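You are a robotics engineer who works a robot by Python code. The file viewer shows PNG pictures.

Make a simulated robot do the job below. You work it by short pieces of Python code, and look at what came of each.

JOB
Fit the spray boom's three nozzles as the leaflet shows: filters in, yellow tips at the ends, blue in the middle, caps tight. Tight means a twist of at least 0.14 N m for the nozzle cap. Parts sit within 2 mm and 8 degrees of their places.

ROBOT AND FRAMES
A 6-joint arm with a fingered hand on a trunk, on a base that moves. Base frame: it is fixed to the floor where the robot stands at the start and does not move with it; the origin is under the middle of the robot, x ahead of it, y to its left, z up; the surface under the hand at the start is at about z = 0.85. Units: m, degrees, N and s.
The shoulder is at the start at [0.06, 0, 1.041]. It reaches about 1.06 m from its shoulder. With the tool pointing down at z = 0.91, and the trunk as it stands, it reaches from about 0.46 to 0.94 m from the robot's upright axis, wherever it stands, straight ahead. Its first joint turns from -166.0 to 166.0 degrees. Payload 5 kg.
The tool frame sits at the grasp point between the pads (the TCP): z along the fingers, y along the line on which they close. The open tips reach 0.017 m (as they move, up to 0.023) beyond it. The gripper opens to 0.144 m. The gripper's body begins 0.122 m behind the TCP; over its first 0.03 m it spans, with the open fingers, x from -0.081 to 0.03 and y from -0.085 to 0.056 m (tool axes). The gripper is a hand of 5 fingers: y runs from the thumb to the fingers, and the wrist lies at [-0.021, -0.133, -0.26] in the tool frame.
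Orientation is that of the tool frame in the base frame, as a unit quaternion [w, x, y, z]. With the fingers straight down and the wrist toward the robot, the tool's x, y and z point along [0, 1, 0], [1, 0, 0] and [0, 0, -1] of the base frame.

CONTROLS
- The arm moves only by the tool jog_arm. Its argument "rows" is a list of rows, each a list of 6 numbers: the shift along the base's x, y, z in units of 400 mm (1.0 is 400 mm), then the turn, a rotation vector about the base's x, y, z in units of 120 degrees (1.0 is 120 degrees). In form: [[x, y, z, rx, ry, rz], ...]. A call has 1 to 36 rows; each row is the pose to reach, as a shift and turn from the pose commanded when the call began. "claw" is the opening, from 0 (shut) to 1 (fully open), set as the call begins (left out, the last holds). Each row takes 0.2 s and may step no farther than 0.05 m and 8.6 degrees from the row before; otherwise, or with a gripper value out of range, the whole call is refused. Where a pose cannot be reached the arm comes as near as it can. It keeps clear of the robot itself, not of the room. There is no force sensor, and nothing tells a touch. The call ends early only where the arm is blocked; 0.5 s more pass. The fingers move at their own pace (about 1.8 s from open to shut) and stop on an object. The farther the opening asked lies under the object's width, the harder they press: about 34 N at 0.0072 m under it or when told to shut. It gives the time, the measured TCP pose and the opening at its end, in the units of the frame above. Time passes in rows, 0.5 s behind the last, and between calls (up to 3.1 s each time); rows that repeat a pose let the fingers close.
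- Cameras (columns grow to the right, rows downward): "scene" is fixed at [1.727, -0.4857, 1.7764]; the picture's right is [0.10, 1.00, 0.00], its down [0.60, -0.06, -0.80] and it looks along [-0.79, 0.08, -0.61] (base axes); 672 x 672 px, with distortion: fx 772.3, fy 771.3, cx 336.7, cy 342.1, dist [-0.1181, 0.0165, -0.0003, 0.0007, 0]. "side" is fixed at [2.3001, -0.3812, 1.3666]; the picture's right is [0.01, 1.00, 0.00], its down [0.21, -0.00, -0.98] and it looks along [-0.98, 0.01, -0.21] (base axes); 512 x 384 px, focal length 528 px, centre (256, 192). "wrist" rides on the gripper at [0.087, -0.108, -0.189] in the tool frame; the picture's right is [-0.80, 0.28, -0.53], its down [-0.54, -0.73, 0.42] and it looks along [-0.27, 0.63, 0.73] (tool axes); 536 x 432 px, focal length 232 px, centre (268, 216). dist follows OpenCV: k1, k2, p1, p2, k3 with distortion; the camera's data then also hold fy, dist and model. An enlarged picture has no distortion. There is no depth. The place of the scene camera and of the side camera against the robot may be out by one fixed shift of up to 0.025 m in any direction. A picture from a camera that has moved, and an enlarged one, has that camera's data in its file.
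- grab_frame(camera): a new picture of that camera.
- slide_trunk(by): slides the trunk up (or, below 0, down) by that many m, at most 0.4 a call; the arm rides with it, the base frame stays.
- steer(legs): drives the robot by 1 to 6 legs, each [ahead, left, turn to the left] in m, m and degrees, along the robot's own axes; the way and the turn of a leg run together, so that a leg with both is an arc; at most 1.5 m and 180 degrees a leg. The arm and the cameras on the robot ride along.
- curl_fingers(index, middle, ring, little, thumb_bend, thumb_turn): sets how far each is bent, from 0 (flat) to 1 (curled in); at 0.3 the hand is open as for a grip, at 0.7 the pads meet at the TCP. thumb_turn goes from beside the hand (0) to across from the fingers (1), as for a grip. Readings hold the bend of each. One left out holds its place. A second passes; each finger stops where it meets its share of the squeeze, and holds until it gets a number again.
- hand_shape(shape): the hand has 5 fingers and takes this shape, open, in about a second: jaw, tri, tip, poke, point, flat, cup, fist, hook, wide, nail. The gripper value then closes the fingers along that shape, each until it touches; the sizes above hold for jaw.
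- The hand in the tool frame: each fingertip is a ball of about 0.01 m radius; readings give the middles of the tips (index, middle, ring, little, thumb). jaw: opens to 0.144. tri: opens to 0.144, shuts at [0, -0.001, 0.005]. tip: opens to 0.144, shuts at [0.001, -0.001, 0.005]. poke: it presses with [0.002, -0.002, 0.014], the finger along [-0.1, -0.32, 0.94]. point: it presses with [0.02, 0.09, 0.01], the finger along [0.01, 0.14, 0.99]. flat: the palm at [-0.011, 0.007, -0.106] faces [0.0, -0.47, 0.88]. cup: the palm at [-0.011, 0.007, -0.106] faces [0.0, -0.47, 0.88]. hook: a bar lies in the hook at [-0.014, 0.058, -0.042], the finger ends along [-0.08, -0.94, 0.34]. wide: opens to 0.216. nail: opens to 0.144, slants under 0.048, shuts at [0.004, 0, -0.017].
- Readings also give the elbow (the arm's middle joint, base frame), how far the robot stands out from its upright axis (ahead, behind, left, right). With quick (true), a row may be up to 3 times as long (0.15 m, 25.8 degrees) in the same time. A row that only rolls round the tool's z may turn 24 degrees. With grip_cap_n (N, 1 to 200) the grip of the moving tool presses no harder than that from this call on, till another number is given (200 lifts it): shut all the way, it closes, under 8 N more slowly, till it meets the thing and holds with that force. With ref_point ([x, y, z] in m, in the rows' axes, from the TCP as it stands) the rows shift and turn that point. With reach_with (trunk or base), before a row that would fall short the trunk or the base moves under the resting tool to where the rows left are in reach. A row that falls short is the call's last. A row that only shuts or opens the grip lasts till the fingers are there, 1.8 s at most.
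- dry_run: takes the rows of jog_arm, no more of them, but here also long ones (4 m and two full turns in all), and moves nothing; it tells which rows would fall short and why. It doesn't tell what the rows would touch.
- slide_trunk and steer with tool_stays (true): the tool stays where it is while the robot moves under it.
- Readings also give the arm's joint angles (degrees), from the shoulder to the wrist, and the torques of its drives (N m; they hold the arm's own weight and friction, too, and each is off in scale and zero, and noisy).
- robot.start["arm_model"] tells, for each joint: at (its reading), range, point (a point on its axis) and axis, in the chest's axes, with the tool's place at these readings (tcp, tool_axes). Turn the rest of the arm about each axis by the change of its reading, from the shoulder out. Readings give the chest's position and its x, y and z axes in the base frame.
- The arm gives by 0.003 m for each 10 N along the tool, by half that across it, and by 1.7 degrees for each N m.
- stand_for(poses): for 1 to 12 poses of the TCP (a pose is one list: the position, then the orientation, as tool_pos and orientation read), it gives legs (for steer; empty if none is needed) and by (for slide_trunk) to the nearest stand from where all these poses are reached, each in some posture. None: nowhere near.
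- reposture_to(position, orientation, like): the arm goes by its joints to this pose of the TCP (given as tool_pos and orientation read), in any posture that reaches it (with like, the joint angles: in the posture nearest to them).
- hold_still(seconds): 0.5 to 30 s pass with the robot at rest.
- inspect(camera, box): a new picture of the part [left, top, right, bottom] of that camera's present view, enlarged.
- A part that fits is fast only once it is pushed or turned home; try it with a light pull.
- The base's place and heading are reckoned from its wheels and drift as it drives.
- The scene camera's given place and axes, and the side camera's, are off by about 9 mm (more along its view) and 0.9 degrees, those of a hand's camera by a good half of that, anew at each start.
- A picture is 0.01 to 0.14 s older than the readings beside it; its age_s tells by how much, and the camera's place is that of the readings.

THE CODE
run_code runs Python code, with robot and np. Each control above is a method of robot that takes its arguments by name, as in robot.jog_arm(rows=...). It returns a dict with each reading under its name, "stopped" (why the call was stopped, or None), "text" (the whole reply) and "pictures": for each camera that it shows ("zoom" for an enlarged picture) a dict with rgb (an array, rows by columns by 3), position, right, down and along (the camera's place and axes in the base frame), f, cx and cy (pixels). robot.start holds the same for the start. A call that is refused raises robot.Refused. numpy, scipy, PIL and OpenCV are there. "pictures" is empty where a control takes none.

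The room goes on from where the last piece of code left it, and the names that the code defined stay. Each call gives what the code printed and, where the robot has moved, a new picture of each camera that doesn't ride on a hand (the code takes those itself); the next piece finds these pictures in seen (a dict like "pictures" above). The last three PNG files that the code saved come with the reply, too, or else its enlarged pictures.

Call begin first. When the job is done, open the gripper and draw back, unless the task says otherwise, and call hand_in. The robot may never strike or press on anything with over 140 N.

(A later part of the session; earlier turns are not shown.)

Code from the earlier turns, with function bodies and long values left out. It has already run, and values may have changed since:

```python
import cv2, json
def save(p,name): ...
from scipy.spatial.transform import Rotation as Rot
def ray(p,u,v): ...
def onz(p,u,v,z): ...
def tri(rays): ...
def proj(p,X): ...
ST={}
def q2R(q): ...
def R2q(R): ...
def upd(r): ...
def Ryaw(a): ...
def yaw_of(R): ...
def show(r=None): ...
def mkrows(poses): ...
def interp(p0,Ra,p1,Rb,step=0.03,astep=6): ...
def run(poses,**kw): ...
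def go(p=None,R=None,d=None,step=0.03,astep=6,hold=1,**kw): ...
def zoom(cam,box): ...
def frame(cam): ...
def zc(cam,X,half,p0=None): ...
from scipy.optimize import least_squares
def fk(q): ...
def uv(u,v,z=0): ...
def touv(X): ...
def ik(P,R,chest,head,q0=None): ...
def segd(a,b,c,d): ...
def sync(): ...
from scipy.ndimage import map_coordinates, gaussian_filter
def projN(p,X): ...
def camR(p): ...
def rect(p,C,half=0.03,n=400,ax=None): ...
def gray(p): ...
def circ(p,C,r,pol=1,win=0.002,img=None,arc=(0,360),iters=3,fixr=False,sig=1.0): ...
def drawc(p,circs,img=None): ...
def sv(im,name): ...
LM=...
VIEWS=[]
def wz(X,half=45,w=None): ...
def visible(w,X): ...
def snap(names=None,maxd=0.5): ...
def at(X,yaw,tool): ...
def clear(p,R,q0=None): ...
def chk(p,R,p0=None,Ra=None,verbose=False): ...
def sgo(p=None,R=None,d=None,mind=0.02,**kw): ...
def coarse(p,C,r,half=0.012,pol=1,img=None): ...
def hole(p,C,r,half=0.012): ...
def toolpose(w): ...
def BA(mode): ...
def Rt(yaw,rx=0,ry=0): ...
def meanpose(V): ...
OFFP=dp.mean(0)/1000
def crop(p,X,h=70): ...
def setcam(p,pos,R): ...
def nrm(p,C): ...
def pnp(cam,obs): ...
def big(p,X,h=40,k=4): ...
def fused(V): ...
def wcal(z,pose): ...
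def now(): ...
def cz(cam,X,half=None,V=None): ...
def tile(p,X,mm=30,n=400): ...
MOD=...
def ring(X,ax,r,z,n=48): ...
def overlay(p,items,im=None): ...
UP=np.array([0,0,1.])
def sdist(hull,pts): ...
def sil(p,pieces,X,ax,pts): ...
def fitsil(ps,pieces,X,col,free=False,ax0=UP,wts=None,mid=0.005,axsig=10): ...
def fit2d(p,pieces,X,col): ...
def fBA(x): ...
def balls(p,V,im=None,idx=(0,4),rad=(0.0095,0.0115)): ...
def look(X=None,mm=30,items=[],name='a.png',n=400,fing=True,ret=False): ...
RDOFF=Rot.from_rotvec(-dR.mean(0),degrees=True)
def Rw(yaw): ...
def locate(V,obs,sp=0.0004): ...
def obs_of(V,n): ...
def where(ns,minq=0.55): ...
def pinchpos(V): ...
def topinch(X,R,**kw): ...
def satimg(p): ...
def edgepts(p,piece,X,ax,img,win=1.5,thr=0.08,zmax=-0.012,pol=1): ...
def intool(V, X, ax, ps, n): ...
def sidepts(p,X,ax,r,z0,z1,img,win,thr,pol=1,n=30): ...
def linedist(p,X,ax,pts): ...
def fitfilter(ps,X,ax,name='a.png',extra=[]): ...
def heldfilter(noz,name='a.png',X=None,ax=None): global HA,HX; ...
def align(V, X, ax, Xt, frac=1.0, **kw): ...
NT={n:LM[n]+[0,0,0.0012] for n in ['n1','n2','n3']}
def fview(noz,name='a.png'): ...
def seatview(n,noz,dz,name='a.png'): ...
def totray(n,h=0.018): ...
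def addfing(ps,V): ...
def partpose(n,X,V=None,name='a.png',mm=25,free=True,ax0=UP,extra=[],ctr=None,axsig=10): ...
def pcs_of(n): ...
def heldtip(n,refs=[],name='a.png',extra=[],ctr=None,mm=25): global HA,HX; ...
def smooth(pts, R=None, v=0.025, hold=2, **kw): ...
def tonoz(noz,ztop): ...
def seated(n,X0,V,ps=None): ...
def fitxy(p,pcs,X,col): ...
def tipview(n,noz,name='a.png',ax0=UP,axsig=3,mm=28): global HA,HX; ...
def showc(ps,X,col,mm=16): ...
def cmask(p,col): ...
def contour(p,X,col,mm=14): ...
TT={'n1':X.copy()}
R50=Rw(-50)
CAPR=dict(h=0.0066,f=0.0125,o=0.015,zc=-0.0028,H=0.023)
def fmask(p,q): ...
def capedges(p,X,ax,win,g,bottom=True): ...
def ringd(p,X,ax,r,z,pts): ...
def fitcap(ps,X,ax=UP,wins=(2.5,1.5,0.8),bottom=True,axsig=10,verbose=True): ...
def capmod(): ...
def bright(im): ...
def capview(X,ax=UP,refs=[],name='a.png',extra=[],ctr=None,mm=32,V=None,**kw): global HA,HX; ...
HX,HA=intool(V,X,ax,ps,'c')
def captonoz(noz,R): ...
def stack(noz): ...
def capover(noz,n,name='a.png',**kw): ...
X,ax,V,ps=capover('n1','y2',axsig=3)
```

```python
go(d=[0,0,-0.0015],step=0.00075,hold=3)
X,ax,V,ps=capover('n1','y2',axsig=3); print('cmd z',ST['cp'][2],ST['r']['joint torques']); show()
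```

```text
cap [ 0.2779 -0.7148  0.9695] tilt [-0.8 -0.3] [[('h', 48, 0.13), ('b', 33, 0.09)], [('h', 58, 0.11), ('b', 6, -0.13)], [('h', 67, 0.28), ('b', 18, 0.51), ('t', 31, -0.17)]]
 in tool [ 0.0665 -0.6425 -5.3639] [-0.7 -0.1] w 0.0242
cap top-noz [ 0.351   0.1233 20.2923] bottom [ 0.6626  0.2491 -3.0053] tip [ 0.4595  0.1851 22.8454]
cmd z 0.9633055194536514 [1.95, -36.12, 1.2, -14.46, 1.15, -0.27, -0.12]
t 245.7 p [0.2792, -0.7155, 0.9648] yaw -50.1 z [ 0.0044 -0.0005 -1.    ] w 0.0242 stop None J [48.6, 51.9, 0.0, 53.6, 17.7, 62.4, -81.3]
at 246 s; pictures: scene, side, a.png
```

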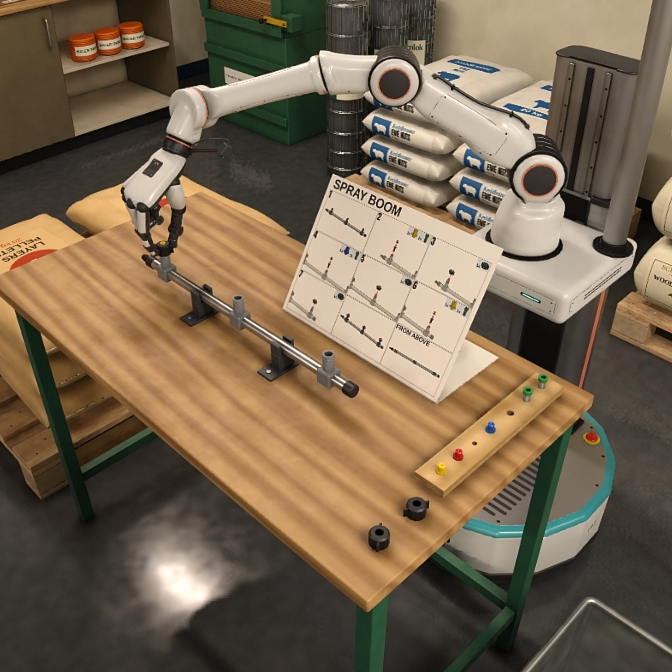

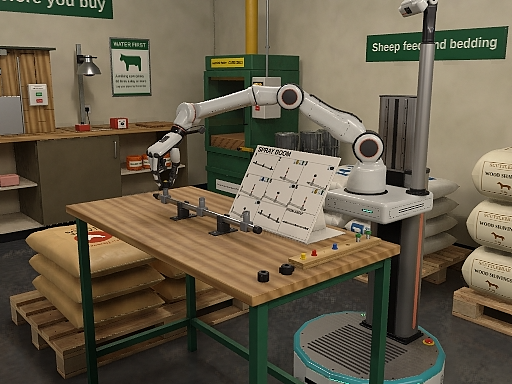

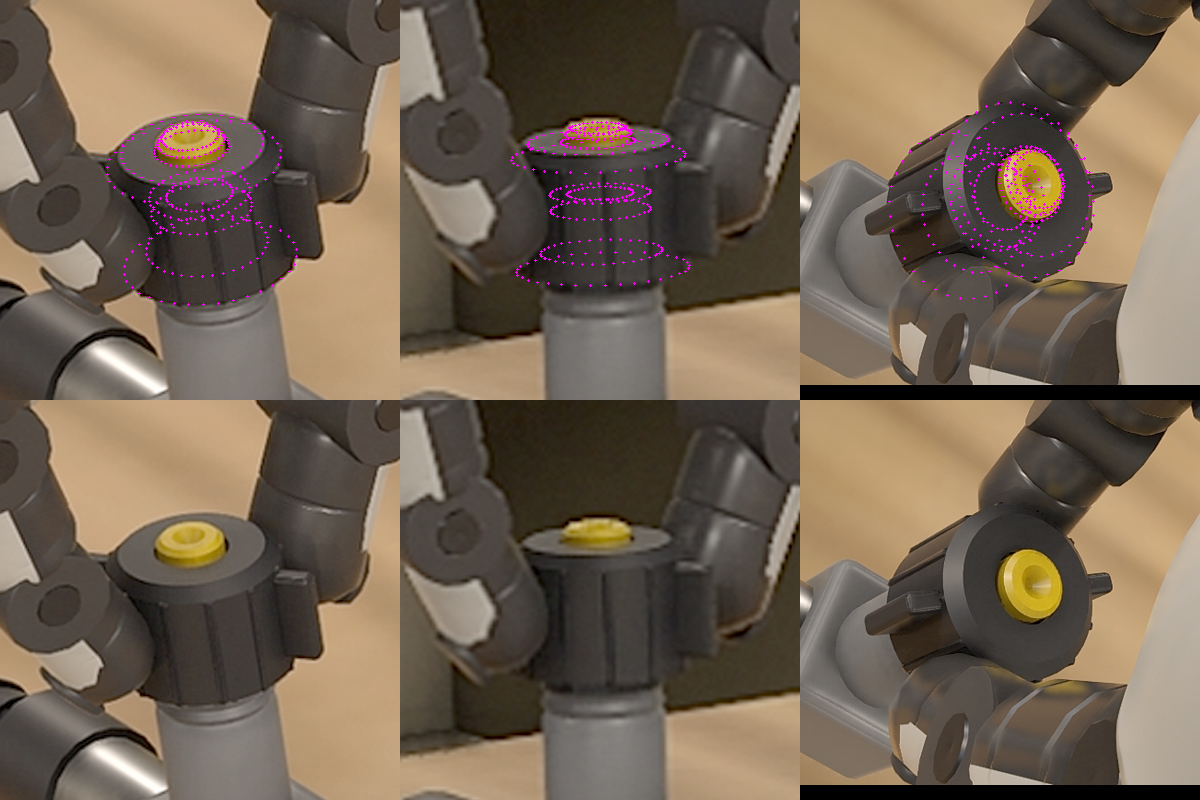

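```python
def turnposes(axis_pt,deg,dz=0,astep=5):
    n=int(np.ceil(abs(deg)/astep)); out=[]
    for i in range(1,n+1):
        Rz=Rot.from_euler('z',deg*i/n,degrees=True)
        out.append((axis_pt+Rz.apply(ST['cp']-axis_pt)+[0,0,dz*i/n],Rz*ST['cR']))
    return out
def turn(noz,deg,dz=0,astep=5,hold=2,axis=None,**kw):
    ps=turnposes(NT[noz]-OFFP if axis is None else axis,deg,dz,astep)
    q=None
    for p,R in ps[2::3]+[ps[-1]]:
        d,i,e,q=clear(p,R,q)
        if d<0.02 or e>1e-3: raise RuntimeError('turn not clear %s %s %s'%(d,e,q))
    return run(ps+[ps[-1]]*hold,**kw)
def wingpic(ps,X,pred=None,n=400,half=0.027):
    ims=[]
    for p in (ps[2],ps[0]):
        im=bright(rect(p,X-[0,0,0.004],half,n)); k=n/(2*half)
        def pt(a,r): return (int(round(n/2+k*r*np.sin(np.radians(a)))),int(round(n/2+k*r*np.cos(np.radians(a)))))
        for a in range(0,360,10):
            cv2.line(im,pt(a,0.0225),pt(a,0.0235 if a%30 else 0.0245),(0,0,255),1)
            if a%30==0: q=pt(a,0.0253); cv2.putText(im,str(a if a<=180 else a-360),(min(max(q[0]-12,0),n-30),min(max(q[1]+4,10),n-2)),0,0.35,(0,0,160),1)
        if pred is not None:
            for a in (pred,pred+180): cv2.line(im,pt(a,0.013),pt(a,0.023),(255,0,255),1)
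        ims.append(im)
    ims.append(bright(tile(ps[1],X-[0,0,0.012],27,n)['rgb']))
    return np.hstack(ims)
w0=wingpic(ps,X,73.5)
print(robot.dry_run(rows=[[float(x) for x in row] for row in mkrows(turnposes(NT['n1']-OFFP,-85,-0.0005))])['text'])
turn('n1',-85,dz=-0.0003,astep=4); show(); print(ST['r']['fingertips'],ST['r']['joint torques'])
X,ax,V,ps=capover('n1','y2',axsig=3,name=None)
sv(np.vstack([w0,wingpic(ps,X,73.5-85)]),'a.png')
```

```text
every row is in reach
fingertips at the last pose, as now bent (base frame): [[0.263, -0.731, 0.957], [0.271, -0.705, 1.046], [0.256, -0.686, 1.056], [0.245, -0.674, 1.063], [0.295, -0.698, 0.959]]
t 250.6 p [0.2768, -0.716, 0.9645] yaw -134.9 z [ 0.0029 -0.0034 -1.    ] w 0.0248 stop None J [33.9, 46.3, 0.0, 63.4, -52.6, 59.5, 53.6]
[[0.0012, 0.0211, 0.0061], [-0.0125, -0.0031, -0.0832], [-0.0366, -0.0056, -0.0923], [-0.0523, -0.0067, -0.1003], [0.0011, -0.0252, 0.0046]] [0.77, -35.52, 1.25, -16.63, -1.64, -1.36, -0.07]
cap [ 0.2792 -0.7145  0.9689] tilt [3.  1.4] [[('h', 13, -0.39), ('b', 23, -0.1)], [('h', 22, 0.11), ('b', 20, 0.24)], [('h', 30, -0.07), ('b', 17, 0.14), ('t', 36, 0.24)]]
 in tool [ 1.0284 -2.4682 -5.5522] [ 1.4 -3.2] w 0.0248
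cap top-noz [ 1.6724  0.4329 19.7205] bottom [ 0.4394 -0.1518 -3.5395] tip [ 0.4595  0.1851 22.8454]
at 251 s; pictures: scene, side, a.png
```

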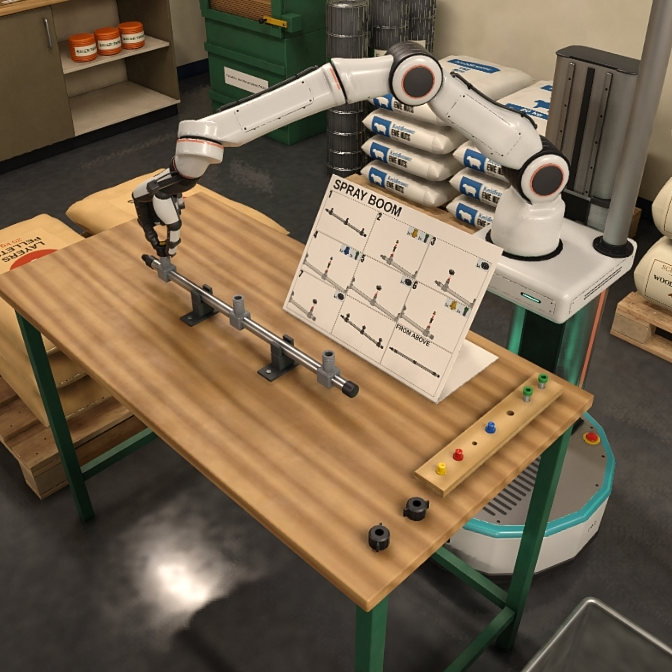

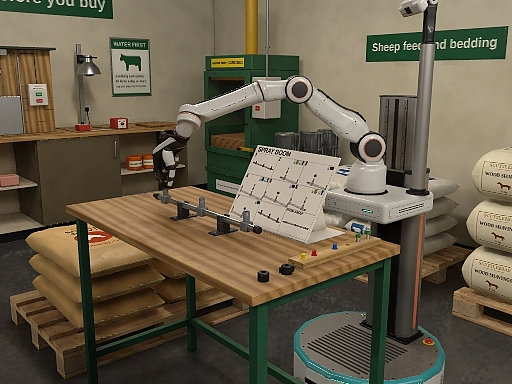

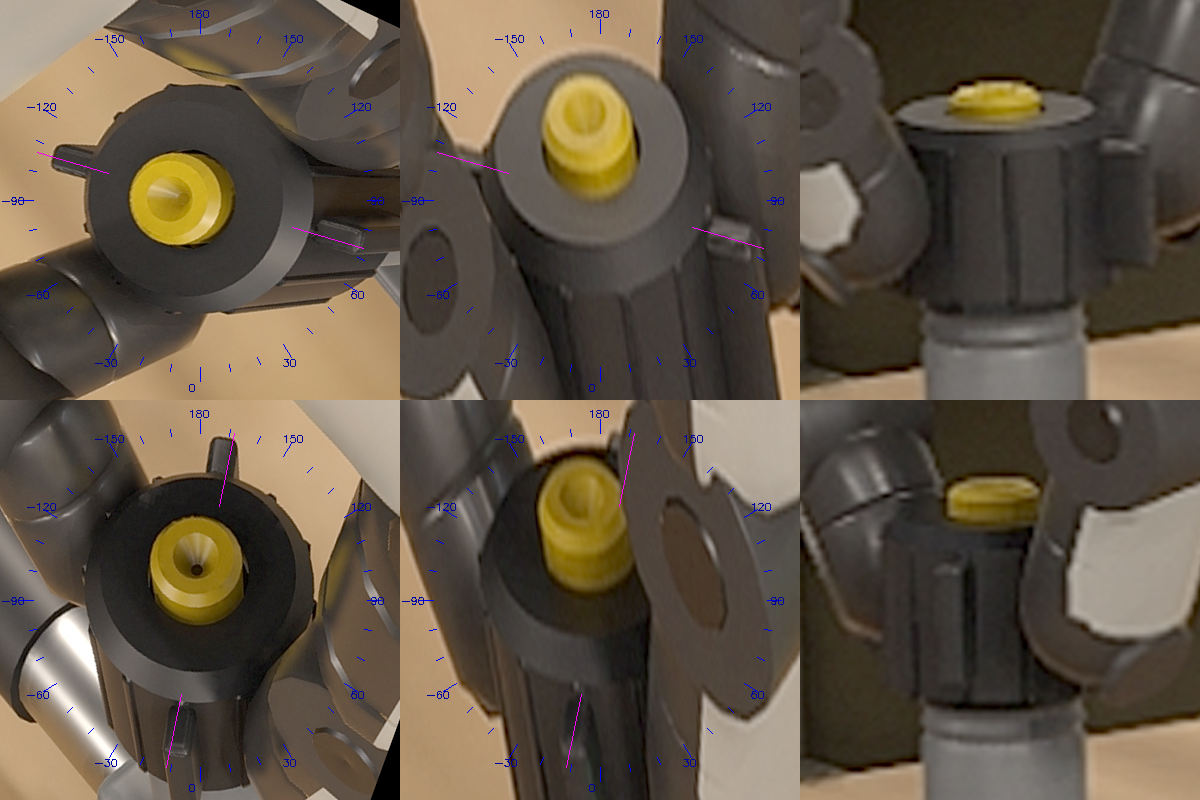

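```python
def capz(noz,ps,z0):
    out=[]
    for p in ps[:2]:
        g=gaussian_filter(np.sqrt(gray(p))/3,0.8); z=z0
        for win in (2,1):
            E=[e for e in capedges(p,NT[noz]+[0,0,z],UP,win,g) if e[0]=='b']
            if not E: z=np.nan;break
            key,r,zz,q,k=E[0]
            z=least_squares(lambda x:ringd(p,NT[noz]+[0,0,x[0]],UP,r,zz,q)/k,[z],x_scale=1e-3,loss='cauchy',f_scale=0.2).x[0]
        out.append(z)
    return np.array(out)
def lag(V=None):
    V=V or now(); d=(V['pose'][1]*(ST['cR']*1 if False else ST['cR']).inv()).as_rotvec(degrees=True); return d
CZ={'n1':0.019}; WG={'n1':-9.5}
def cappics(noz,V=None):
    V=V or now(); X=NT[noz]+[0,0,CZ[noz]]; ps=addfing([cz('scene',X),cz('side',X),cz('wrist',X,V=V)],V)
    z=capz(noz,ps,CZ[noz]); 
    if np.isfinite(z).any(): CZ[noz]=float(np.nanmean(z))
    return V,ps,z
PC_=np.array([0.0005,-0.0008,0.0045])
def regrip(noz,yaw,F,depth=0.009):
    go(claw=0.052/0.144+0.005,hold=4)
    cy=yaw_of(RDOFF.inv()*ST['cR']); R=Rw(yaw); tgt=NT[noz]+[0,0,CZ[noz]-depth]-R.apply(PC_)-OFFP
    ps=turnposes(NT[noz]-OFFP,yaw-cy,tgt[2]-ST['cp'][2],astep=7) if abs(yaw-cy)>1 else []
    run(ps+[(tgt,R)]*3)
    V,ps,z=cappics(noz); print('open: capz',z*1000,'pinch err',(V['pose'][0]+V['pose'][1].apply(PC_)-NT[noz])*1000)
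    w=wingpic(ps,NT[noz]+[0,0,CZ[noz]],WG[noz])
    go(claw=0,grip_cap_n=F,hold=5); print('gripped w',ST['r']['grip_width'],ST['r']['fingertips'][0],ST['r']['fingertips'][4])
    return w
LOG=[]
def stroke(noz,degs,pitch=0.004,astep=5):
    for d in degs:
        turn(noz,-d,dz=-pitch*d/360,astep=astep,hold=2); WG[noz]-=d; CZ[noz]-=pitch*d/360
        V=now(); l=lag(V); y=yaw_of(RDOFF.inv()*ST['cR']); ft=ST['r']['fingertips']
        LOG.append((noz,y,l,ST['r']['joint torques'],ft[0],ft[4],V['w']))
        print('yaw %.0f lag'%y,l.round(2),'tq',ST['r']['joint torques'][4:],'w',ST['r']['grip_width'],ft[0],ft[4])
    V,ps,z=cappics(noz,V); print('capz',z*1000)
    return wingpic(ps,NT[noz]+[0,0,CZ[noz]],WG[noz])
w0=regrip('n1',-50,10)
w1=stroke('n1',[30,30,28])
sv(np.vstack([w0,w1]),'a.png')
```

```text
open: capz [19.0971 18.421 ] pinch err [-0.1002 -0.1891 10.2502]
gripped w 0.0251 [-0.0006, 0.021, 0.0066] [0.0005, -0.0257, 0.0037]
yaw -80 lag [0.04 0.26 0.27] tq [0.47, -1.37, 0.04] w 0.0247 [0.0, 0.0201, 0.0061] [-0.0014, -0.026, 0.0037]
yaw -110 lag [ 0.16  0.46 -0.01] tq [-0.71, -2.08, -0.1] w 0.0244 [0.001, 0.0214, 0.0055] [-0.0002, -0.0268, 0.0045]
yaw -138 lag [ 0.29 -0.02  0.12] tq [-1.29, -1.54, 0.08] w 0.0241 [0.001, 0.0214, 0.0055] [0.0003, -0.0264, 0.0038]
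capz [18.5298 18.3847]
at 265 s; pictures: scene, side, a.png
```

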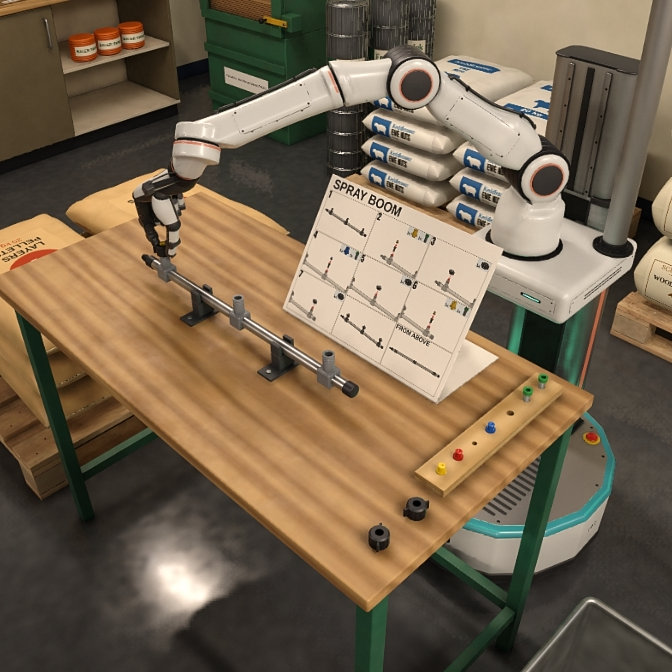

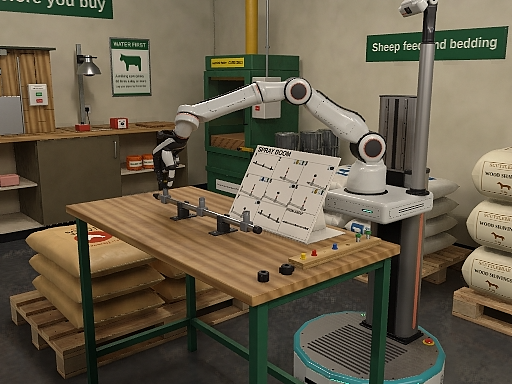

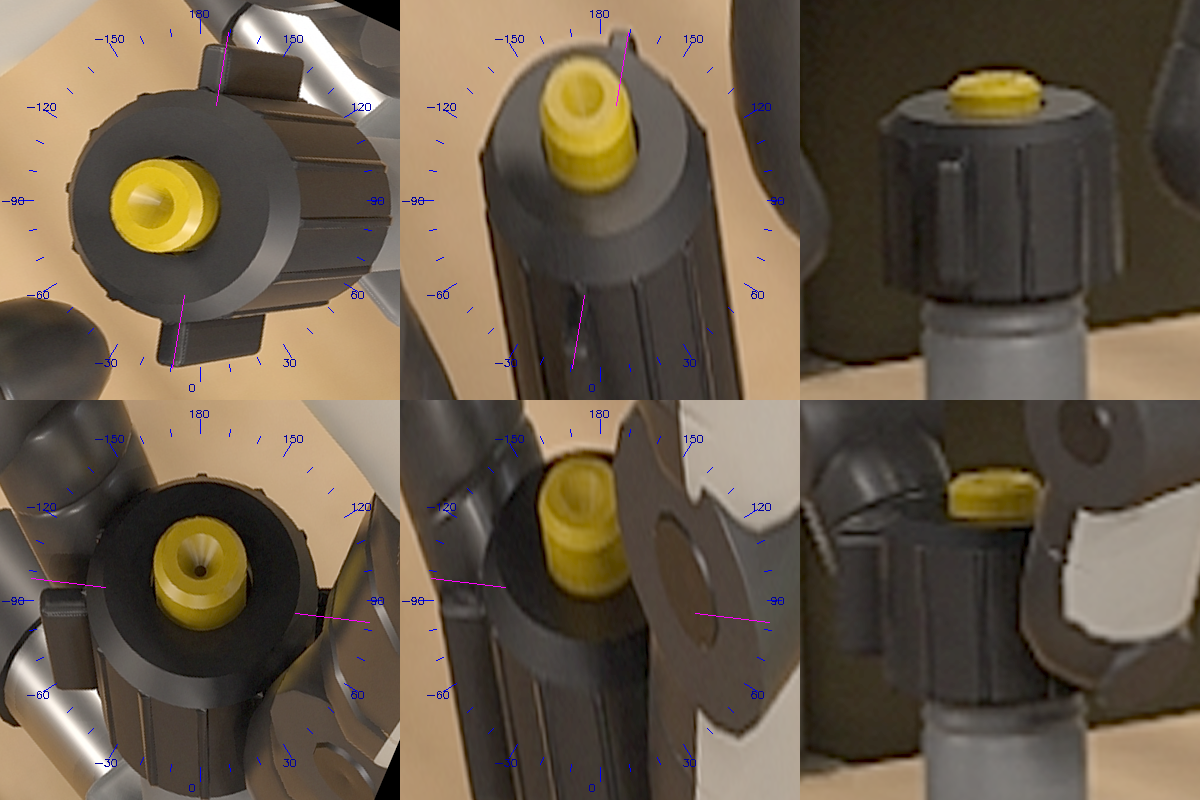

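```python
WG['n1']=-89.5
w0=regrip('n1',-50,10)
w1=stroke('n1',[30,30,28])
sv(np.vstack([w0,w1]),'a.png')
```

```text
open: capz [18.5829 17.7256] pinch err [ 0.2321 -0.4987  9.4707]
gripped w 0.0282 [0.0015, 0.0222, 0.0049] [0.0007, -0.0253, 0.0044]
yaw -80 lag [-0.24  0.19 -0.05] tq [1.0, -2.21, 0.02] w 0.0282 [-0.0008, 0.0204, 0.0048] [0.0007, -0.0253, 0.0044]
yaw -110 lag [ 0.1  -0.03 -0.05] tq [-0.4, -2.7, 0.16] w 0.0281 [-0.0008, 0.0204, 0.0048] [0.0007, -0.0253, 0.0044]
yaw -138 lag [0.01 0.32 0.08] tq [-1.55, -1.97, 0.11] w 0.0276 [-0.0008, 0.0204, 0.0048] [-0.001, -0.025, 0.0037]
capz [17.6344 17.6711]
at 278 s; pictures: scene, side, a.png
```

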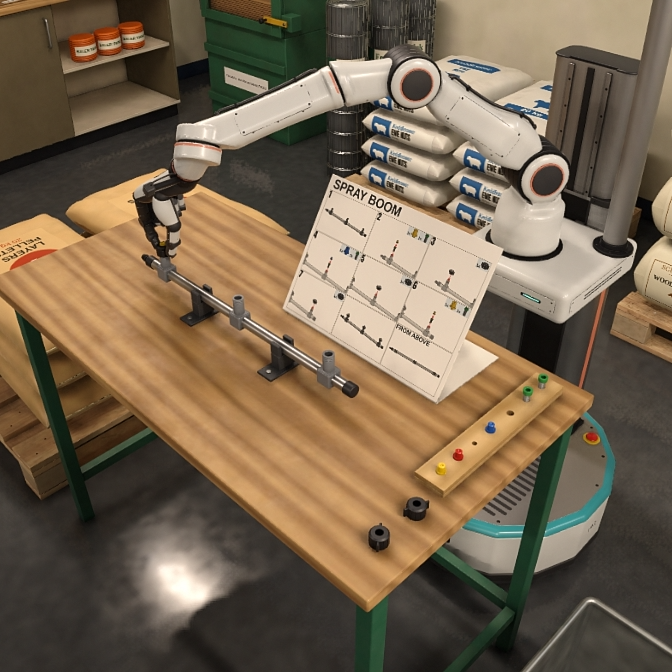

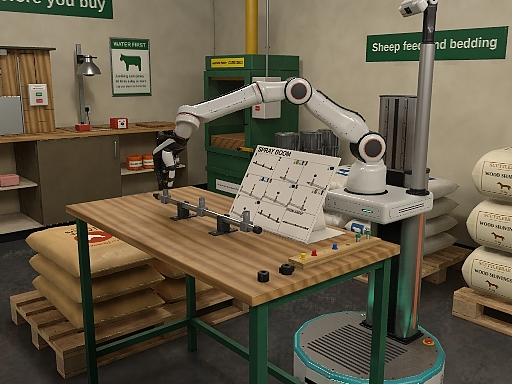

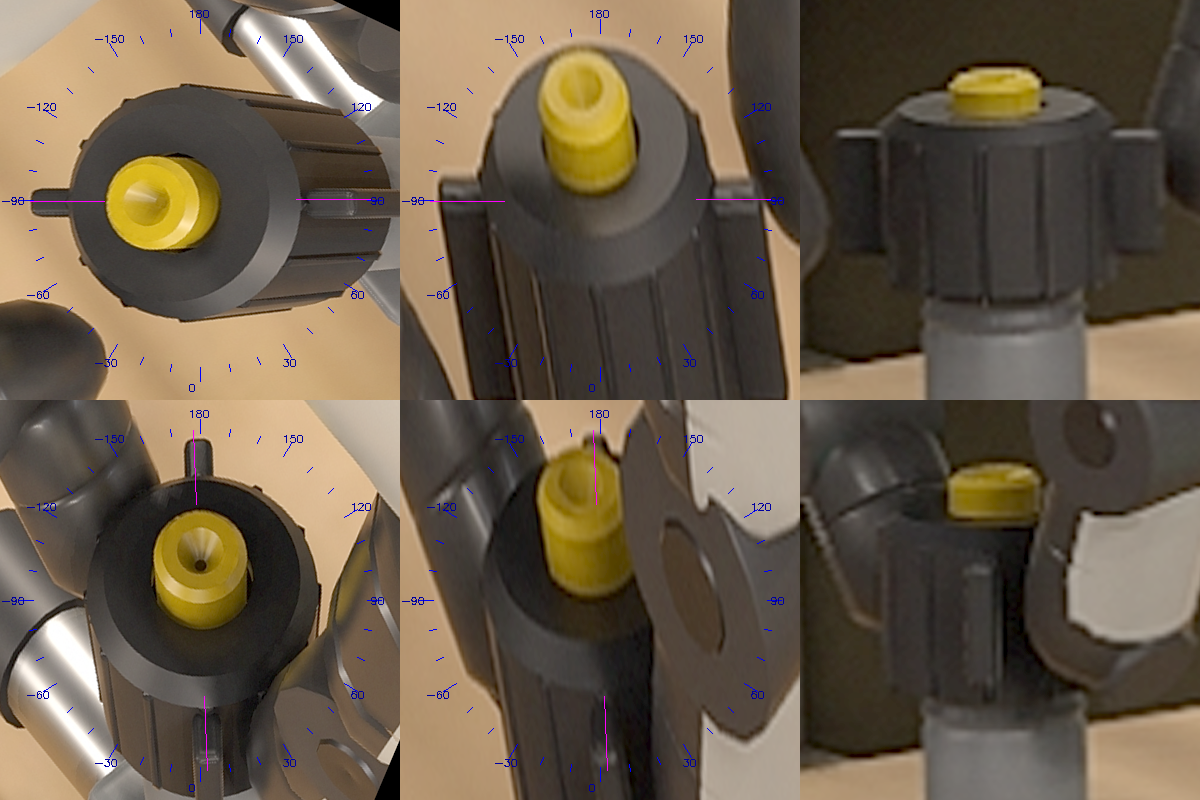

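```python
WG['n1']=-178
w0=regrip('n1',-50,10)
w1=stroke('n1',[30,30,28],pitch=0.003)
sv(np.vstack([w0,w1]),'a.png')
```

```text
open: capz [17.7135 17.2698] pinch err [-0.2225  0.561   8.6027]
gripped w 0.024 [0.0007, 0.02, 0.0059] [0.0001, -0.0242, 0.0039]
yaw -80 lag [-0.04  0.17  0.19] tq [0.93, -2.36, -0.02] w 0.024 [0.0007, 0.02, 0.0059] [0.0001, -0.0251, 0.0034]
yaw -110 lag [0.2  0.15 0.02] tq [-0.97, -2.64, -0.06] w 0.024 [0.0013, 0.0197, 0.0057] [0.0014, -0.0247, 0.003]
yaw -138 lag [-0.08  0.23 -0.14] tq [-1.91, -1.81, 0.07] w 0.024 [0.0013, 0.0197, 0.0057] [0.0008, -0.0252, 0.0045]
capz [16.9471 15.6581]
at 292 s; pictures: scene, side, a.png
```

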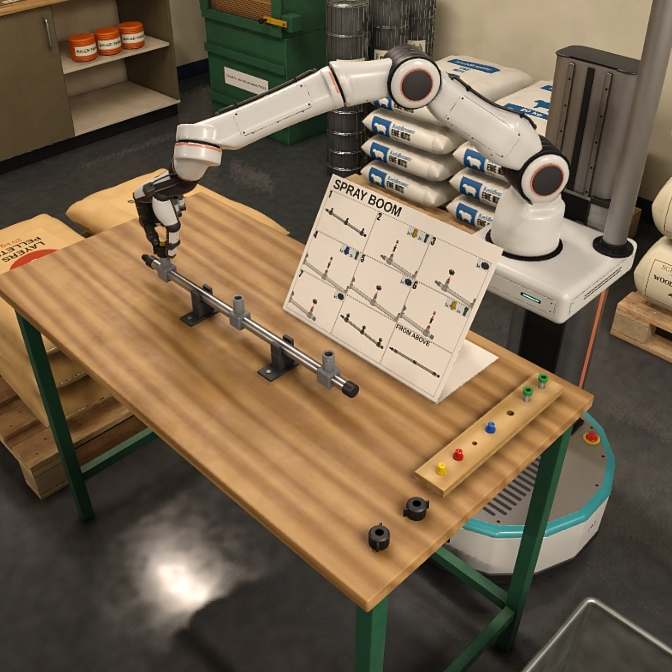

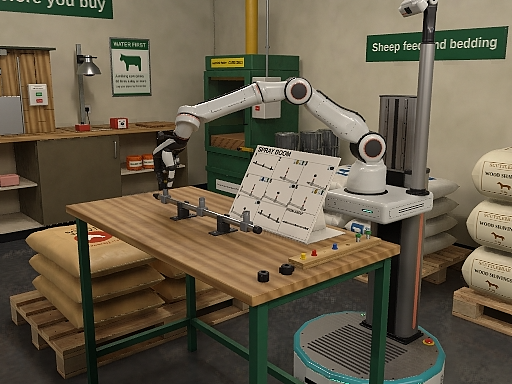

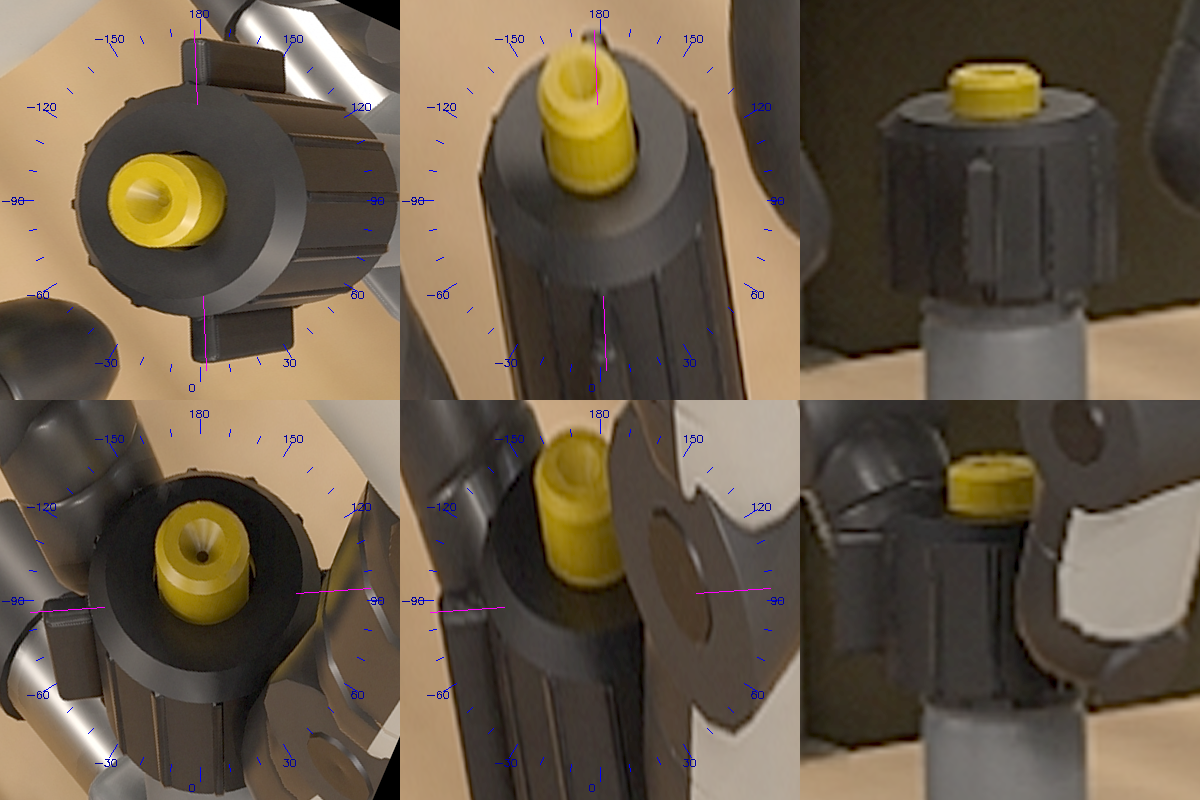

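```python
def cappics(noz,V=None):
    V=V or now(); X=NT[noz]+[0,0,CZ[noz]]; ps=addfing([cz('scene',X),cz('side',X),cz('wrist',X,V=V)],V)
    z=capz(noz,ps,CZ[noz])
    if np.isfinite(z[0]) and abs(z[0]-CZ[noz])<0.002: CZ[noz]=float(z[0])
    return V,ps,z
WG['n1']=-84; CZ['n1']=0.0169
w0=regrip('n1',-44,10)
w1=stroke('n1',[36,30,28],pitch=0.003)
sv(np.vstack([w0,w1]),'a.png')
```

```text
open: capz [16.9826 15.2868] pinch err [0.0519 0.251  7.4419]
gripped w 0.0239 [0.0011, 0.0213, 0.0065] [0.0006, -0.0252, 0.0045]
yaw -80 lag [-0.06  0.18  0.3 ] tq [1.11, -2.04, 0.0] w 0.023 [0.0013, 0.0209, 0.0061] [0.0008, -0.0251, 0.005]
yaw -110 lag [0.07 0.12 0.07] tq [-0.66, -2.67, 0.01] w 0.0229 [0.0013, 0.0209, 0.0061] [0.0001, -0.0254, 0.0047]
yaw -138 lag [0.2 0.2 0.1] tq [-2.09, -2.0, 0.08] w 0.0231 [0.0013, 0.0209, 0.0061] [0.0001, -0.0254, 0.0047]
capz [16.1546 15.5349]
at 306 s; pictures: scene, side, a.png
```

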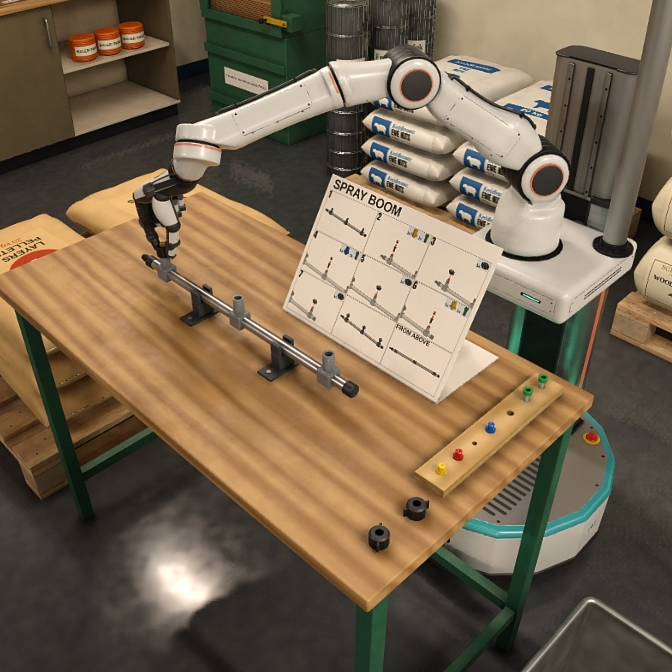

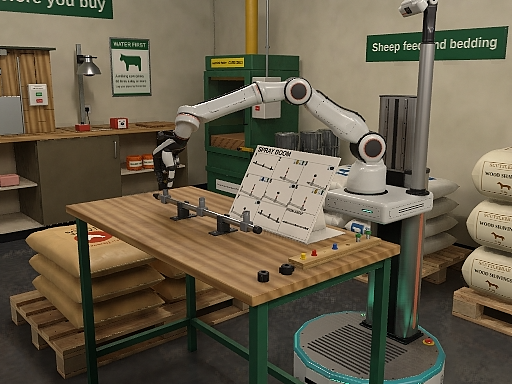

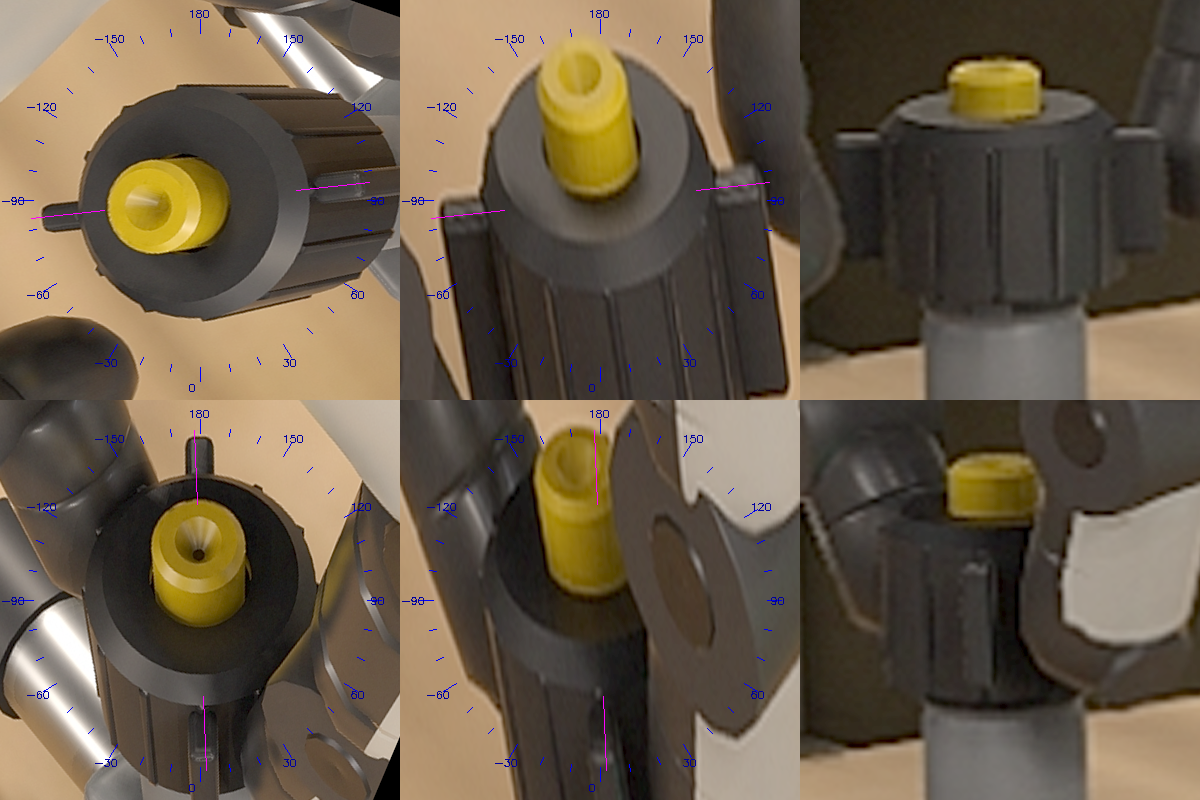

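```python
WG['n1']=-179
w0=regrip('n1',-48,10)
w1=stroke('n1',[32,30,28],pitch=0.003)
sv(np.vstack([w0,w1]),'a.png')
```

```text
open: capz [16.0927 15.5426] pinch err [-0.3675  0.611   7.2539]
gripped w 0.0257 [0.0013, 0.0207, 0.0064] [-0.0004, -0.0251, 0.0037]
yaw -80 lag [-0.16  0.11 -0.  ] tq [1.16, -1.61, 0.04] w 0.0252 [0.0013, 0.0207, 0.0064] [-0.0004, -0.0251, 0.0037]
yaw -110 lag [0.15 0.23 0.06] tq [-0.16, -2.59, 0.16] w 0.0252 [0.0013, 0.0207, 0.0064] [0.001, -0.0251, 0.0043]
yaw -138 lag [-0.   -0.03  0.14] tq [-1.19, -1.95, 0.1] w 0.0253 [0.0013, 0.0207, 0.0064] [0.001, -0.0251, 0.0043]
capz [15.4551 15.3335]
at 320 s; pictures: scene, side, a.png
```

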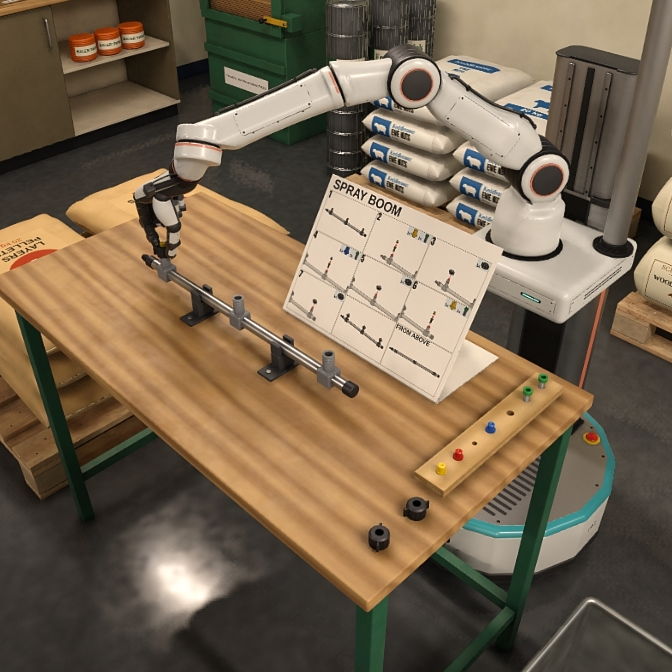

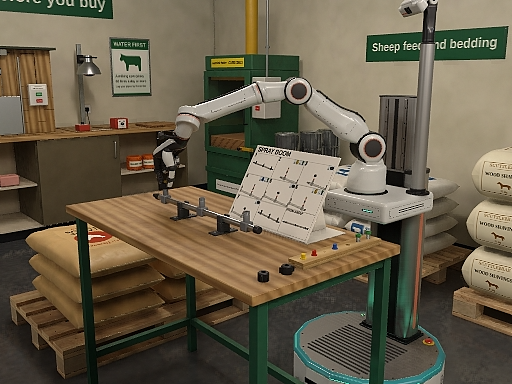

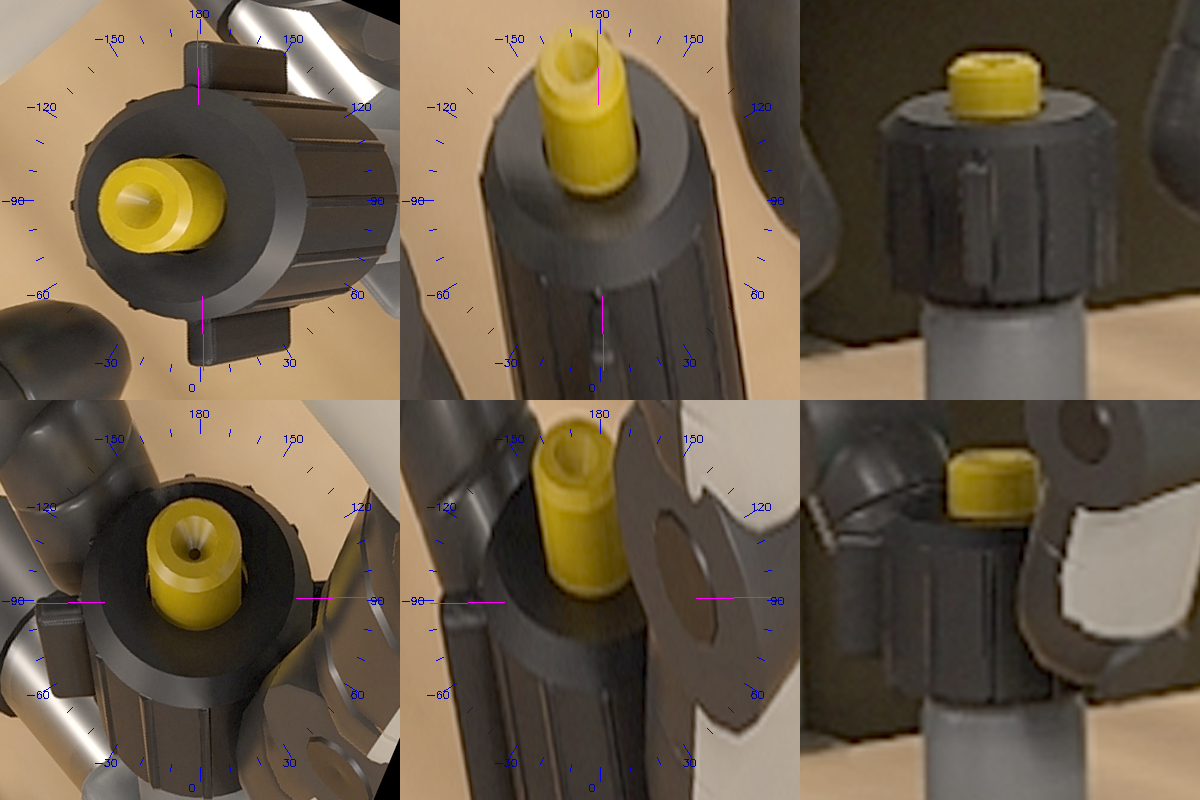

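```python
def stroke2(noz,degs,pitch=0.003,astep=4):
    ims=[]
    for d in degs:
        turn(noz,-d,dz=-pitch*d/360,astep=astep,hold=2); WG[noz]-=d
        V=now(); l=lag(V); y=yaw_of(RDOFF.inv()*ST['cR']); ft=ST['r']['fingertips']
        LOG.append((noz,y,l,ST['r']['joint torques'],ft[0],ft[4],V['w']))
        print('yaw %.0f lag'%y,l.round(2),'tq',ST['r']['joint torques'][4:],'w',ST['r']['grip_width'],ft[0],ft[4],'pred wing %.0f'%((WG[noz]+180)%360-180))
        V,ps,z=cappics(noz,V); w=wingpic(ps,NT[noz]+[0,0,CZ[noz]],WG[noz]); ims.append(w[:,:400]); print('   capz',z*1000)
    ims.append(w[:,800:])
    while len(ims)%3: ims.append(np.zeros_like(ims[0]))
    return np.vstack([np.hstack(ims[i:i+3]) for i in range(0,len(ims),3)])
WG['n1']=-86
w0=regrip('n1',-45,10)
w1=stroke2('n1',[17,18,20,20,18])
sv(np.vstack([w0,w1]),'a.png')
```

```text
open: capz [15.4439 14.7289] pinch err [-0.1352  0.3464  6.5747]
gripped w 0.0274 [0.0003, 0.0233, 0.0051] [0.0005, -0.0241, 0.0043]
yaw -62 lag [-0.02  0.07  0.26] tq [1.42, -1.24, -0.13] w 0.0271 [0.0003, 0.0233, 0.0051] [0.0005, -0.0241, 0.0043] pred wing -103
   capz [15.3164 14.7107]
yaw -80 lag [ 0.25 -0.   -0.07] tq [0.81, -2.41, -0.08] w 0.027 [-0.0005, 0.0223, 0.0042] [0.0005, -0.0241, 0.0043] pred wing -121
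   capz [15.1588 14.4125]
yaw -100 lag [-0.02  0.23  0.14] tq [-0.23, -2.96, 0.02] w 0.0271 [-0.0005, 0.0223, 0.0042] [0.0005, -0.0241, 0.0043] pred wing -141
   capz [14.9996 14.3726]
yaw -120 lag [ 0.25  0.24 -0.09] tq [-1.29, -2.27, 0.0] w 0.026 [-0.0005, 0.0223, 0.0042] [-0.0007, -0.0233, 0.0035] pred wing -161
   capz [14.8823 14.003 ]
yaw -138 lag [-0.03 -0.03  0.19] tq [-2.31, -1.77, 0.01] w 0.0259 [-0.0005, 0.0223, 0.0042] [-0.0007, -0.0233, 0.0035] pred wing -179
   capz [14.6706 14.5632]
at 336 s; pictures: scene, side, a.png
```

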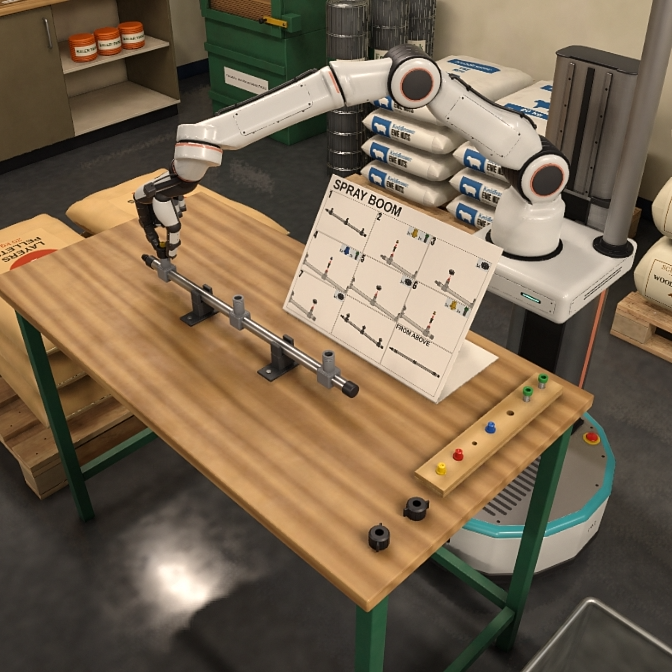

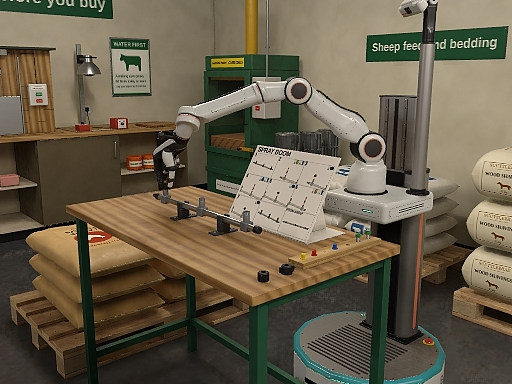

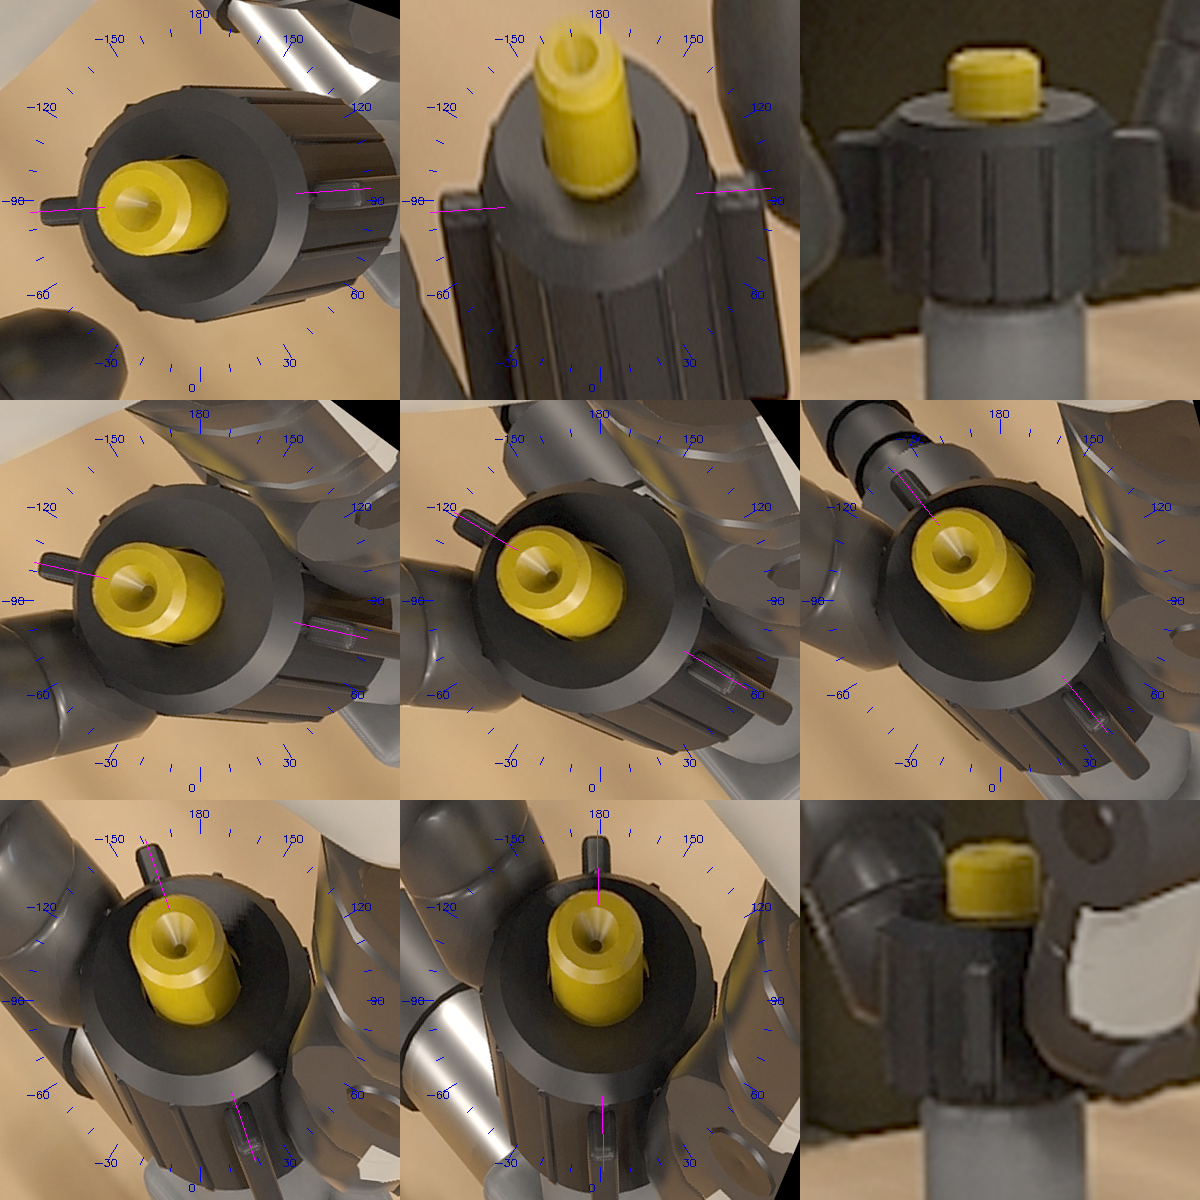

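```python
WG['n1']=-179
w0=regrip('n1',-48,10)
w1=stroke2('n1',[14,18,20,20,18])
sv(np.vstack([w0,w1]),'a.png')
```

```text
open: capz [14.6562 14.5311] pinch err [-0.2181 -0.2989  5.9571]
gripped w 0.0236 [0.0008, 0.022, 0.0069] [-0.0005, -0.0248, 0.0045]
yaw -62 lag [-0.15  0.12  0.  ] tq [1.73, -1.62, -0.05] w 0.0228 [0.0008, 0.022, 0.0069] [-0.0019, -0.0246, 0.0039] pred wing 167
   capz [14.568  14.0991]
yaw -80 lag [-0.08  0.16  0.15] tq [0.79, -2.34, -0.01] w 0.0227 [0.0014, 0.0205, 0.0054] [0.0003, -0.0243, 0.0049] pred wing 149
   capz [14.4221 14.0021]
yaw -100 lag [0.25 0.16 0.17] tq [-0.28, -2.62, 0.0] w 0.0226 [0.0014, 0.0205, 0.0054] [0.0003, -0.0243, 0.0049] pred wing 129
   capz [14.3471 13.7637]
yaw -120 lag [ 0.13  0.14 -0.01] tq [-1.39, -2.03, 0.01] w 0.0235 [-0.0003, 0.0214, 0.0064] [-0.0004, -0.0237, 0.0041] pred wing 109
   capz [14.136 13.775]
yaw -138 lag [ 0.19 -0.04  0.07] tq [-1.98, -1.71, 0.13] w 0.0232 [-0.0003, 0.0214, 0.0064] [-0.0007, -0.024, 0.0053] pred wing 91
   capz [13.998  14.1576]
at 351 s; pictures: scene, side, a.png
```

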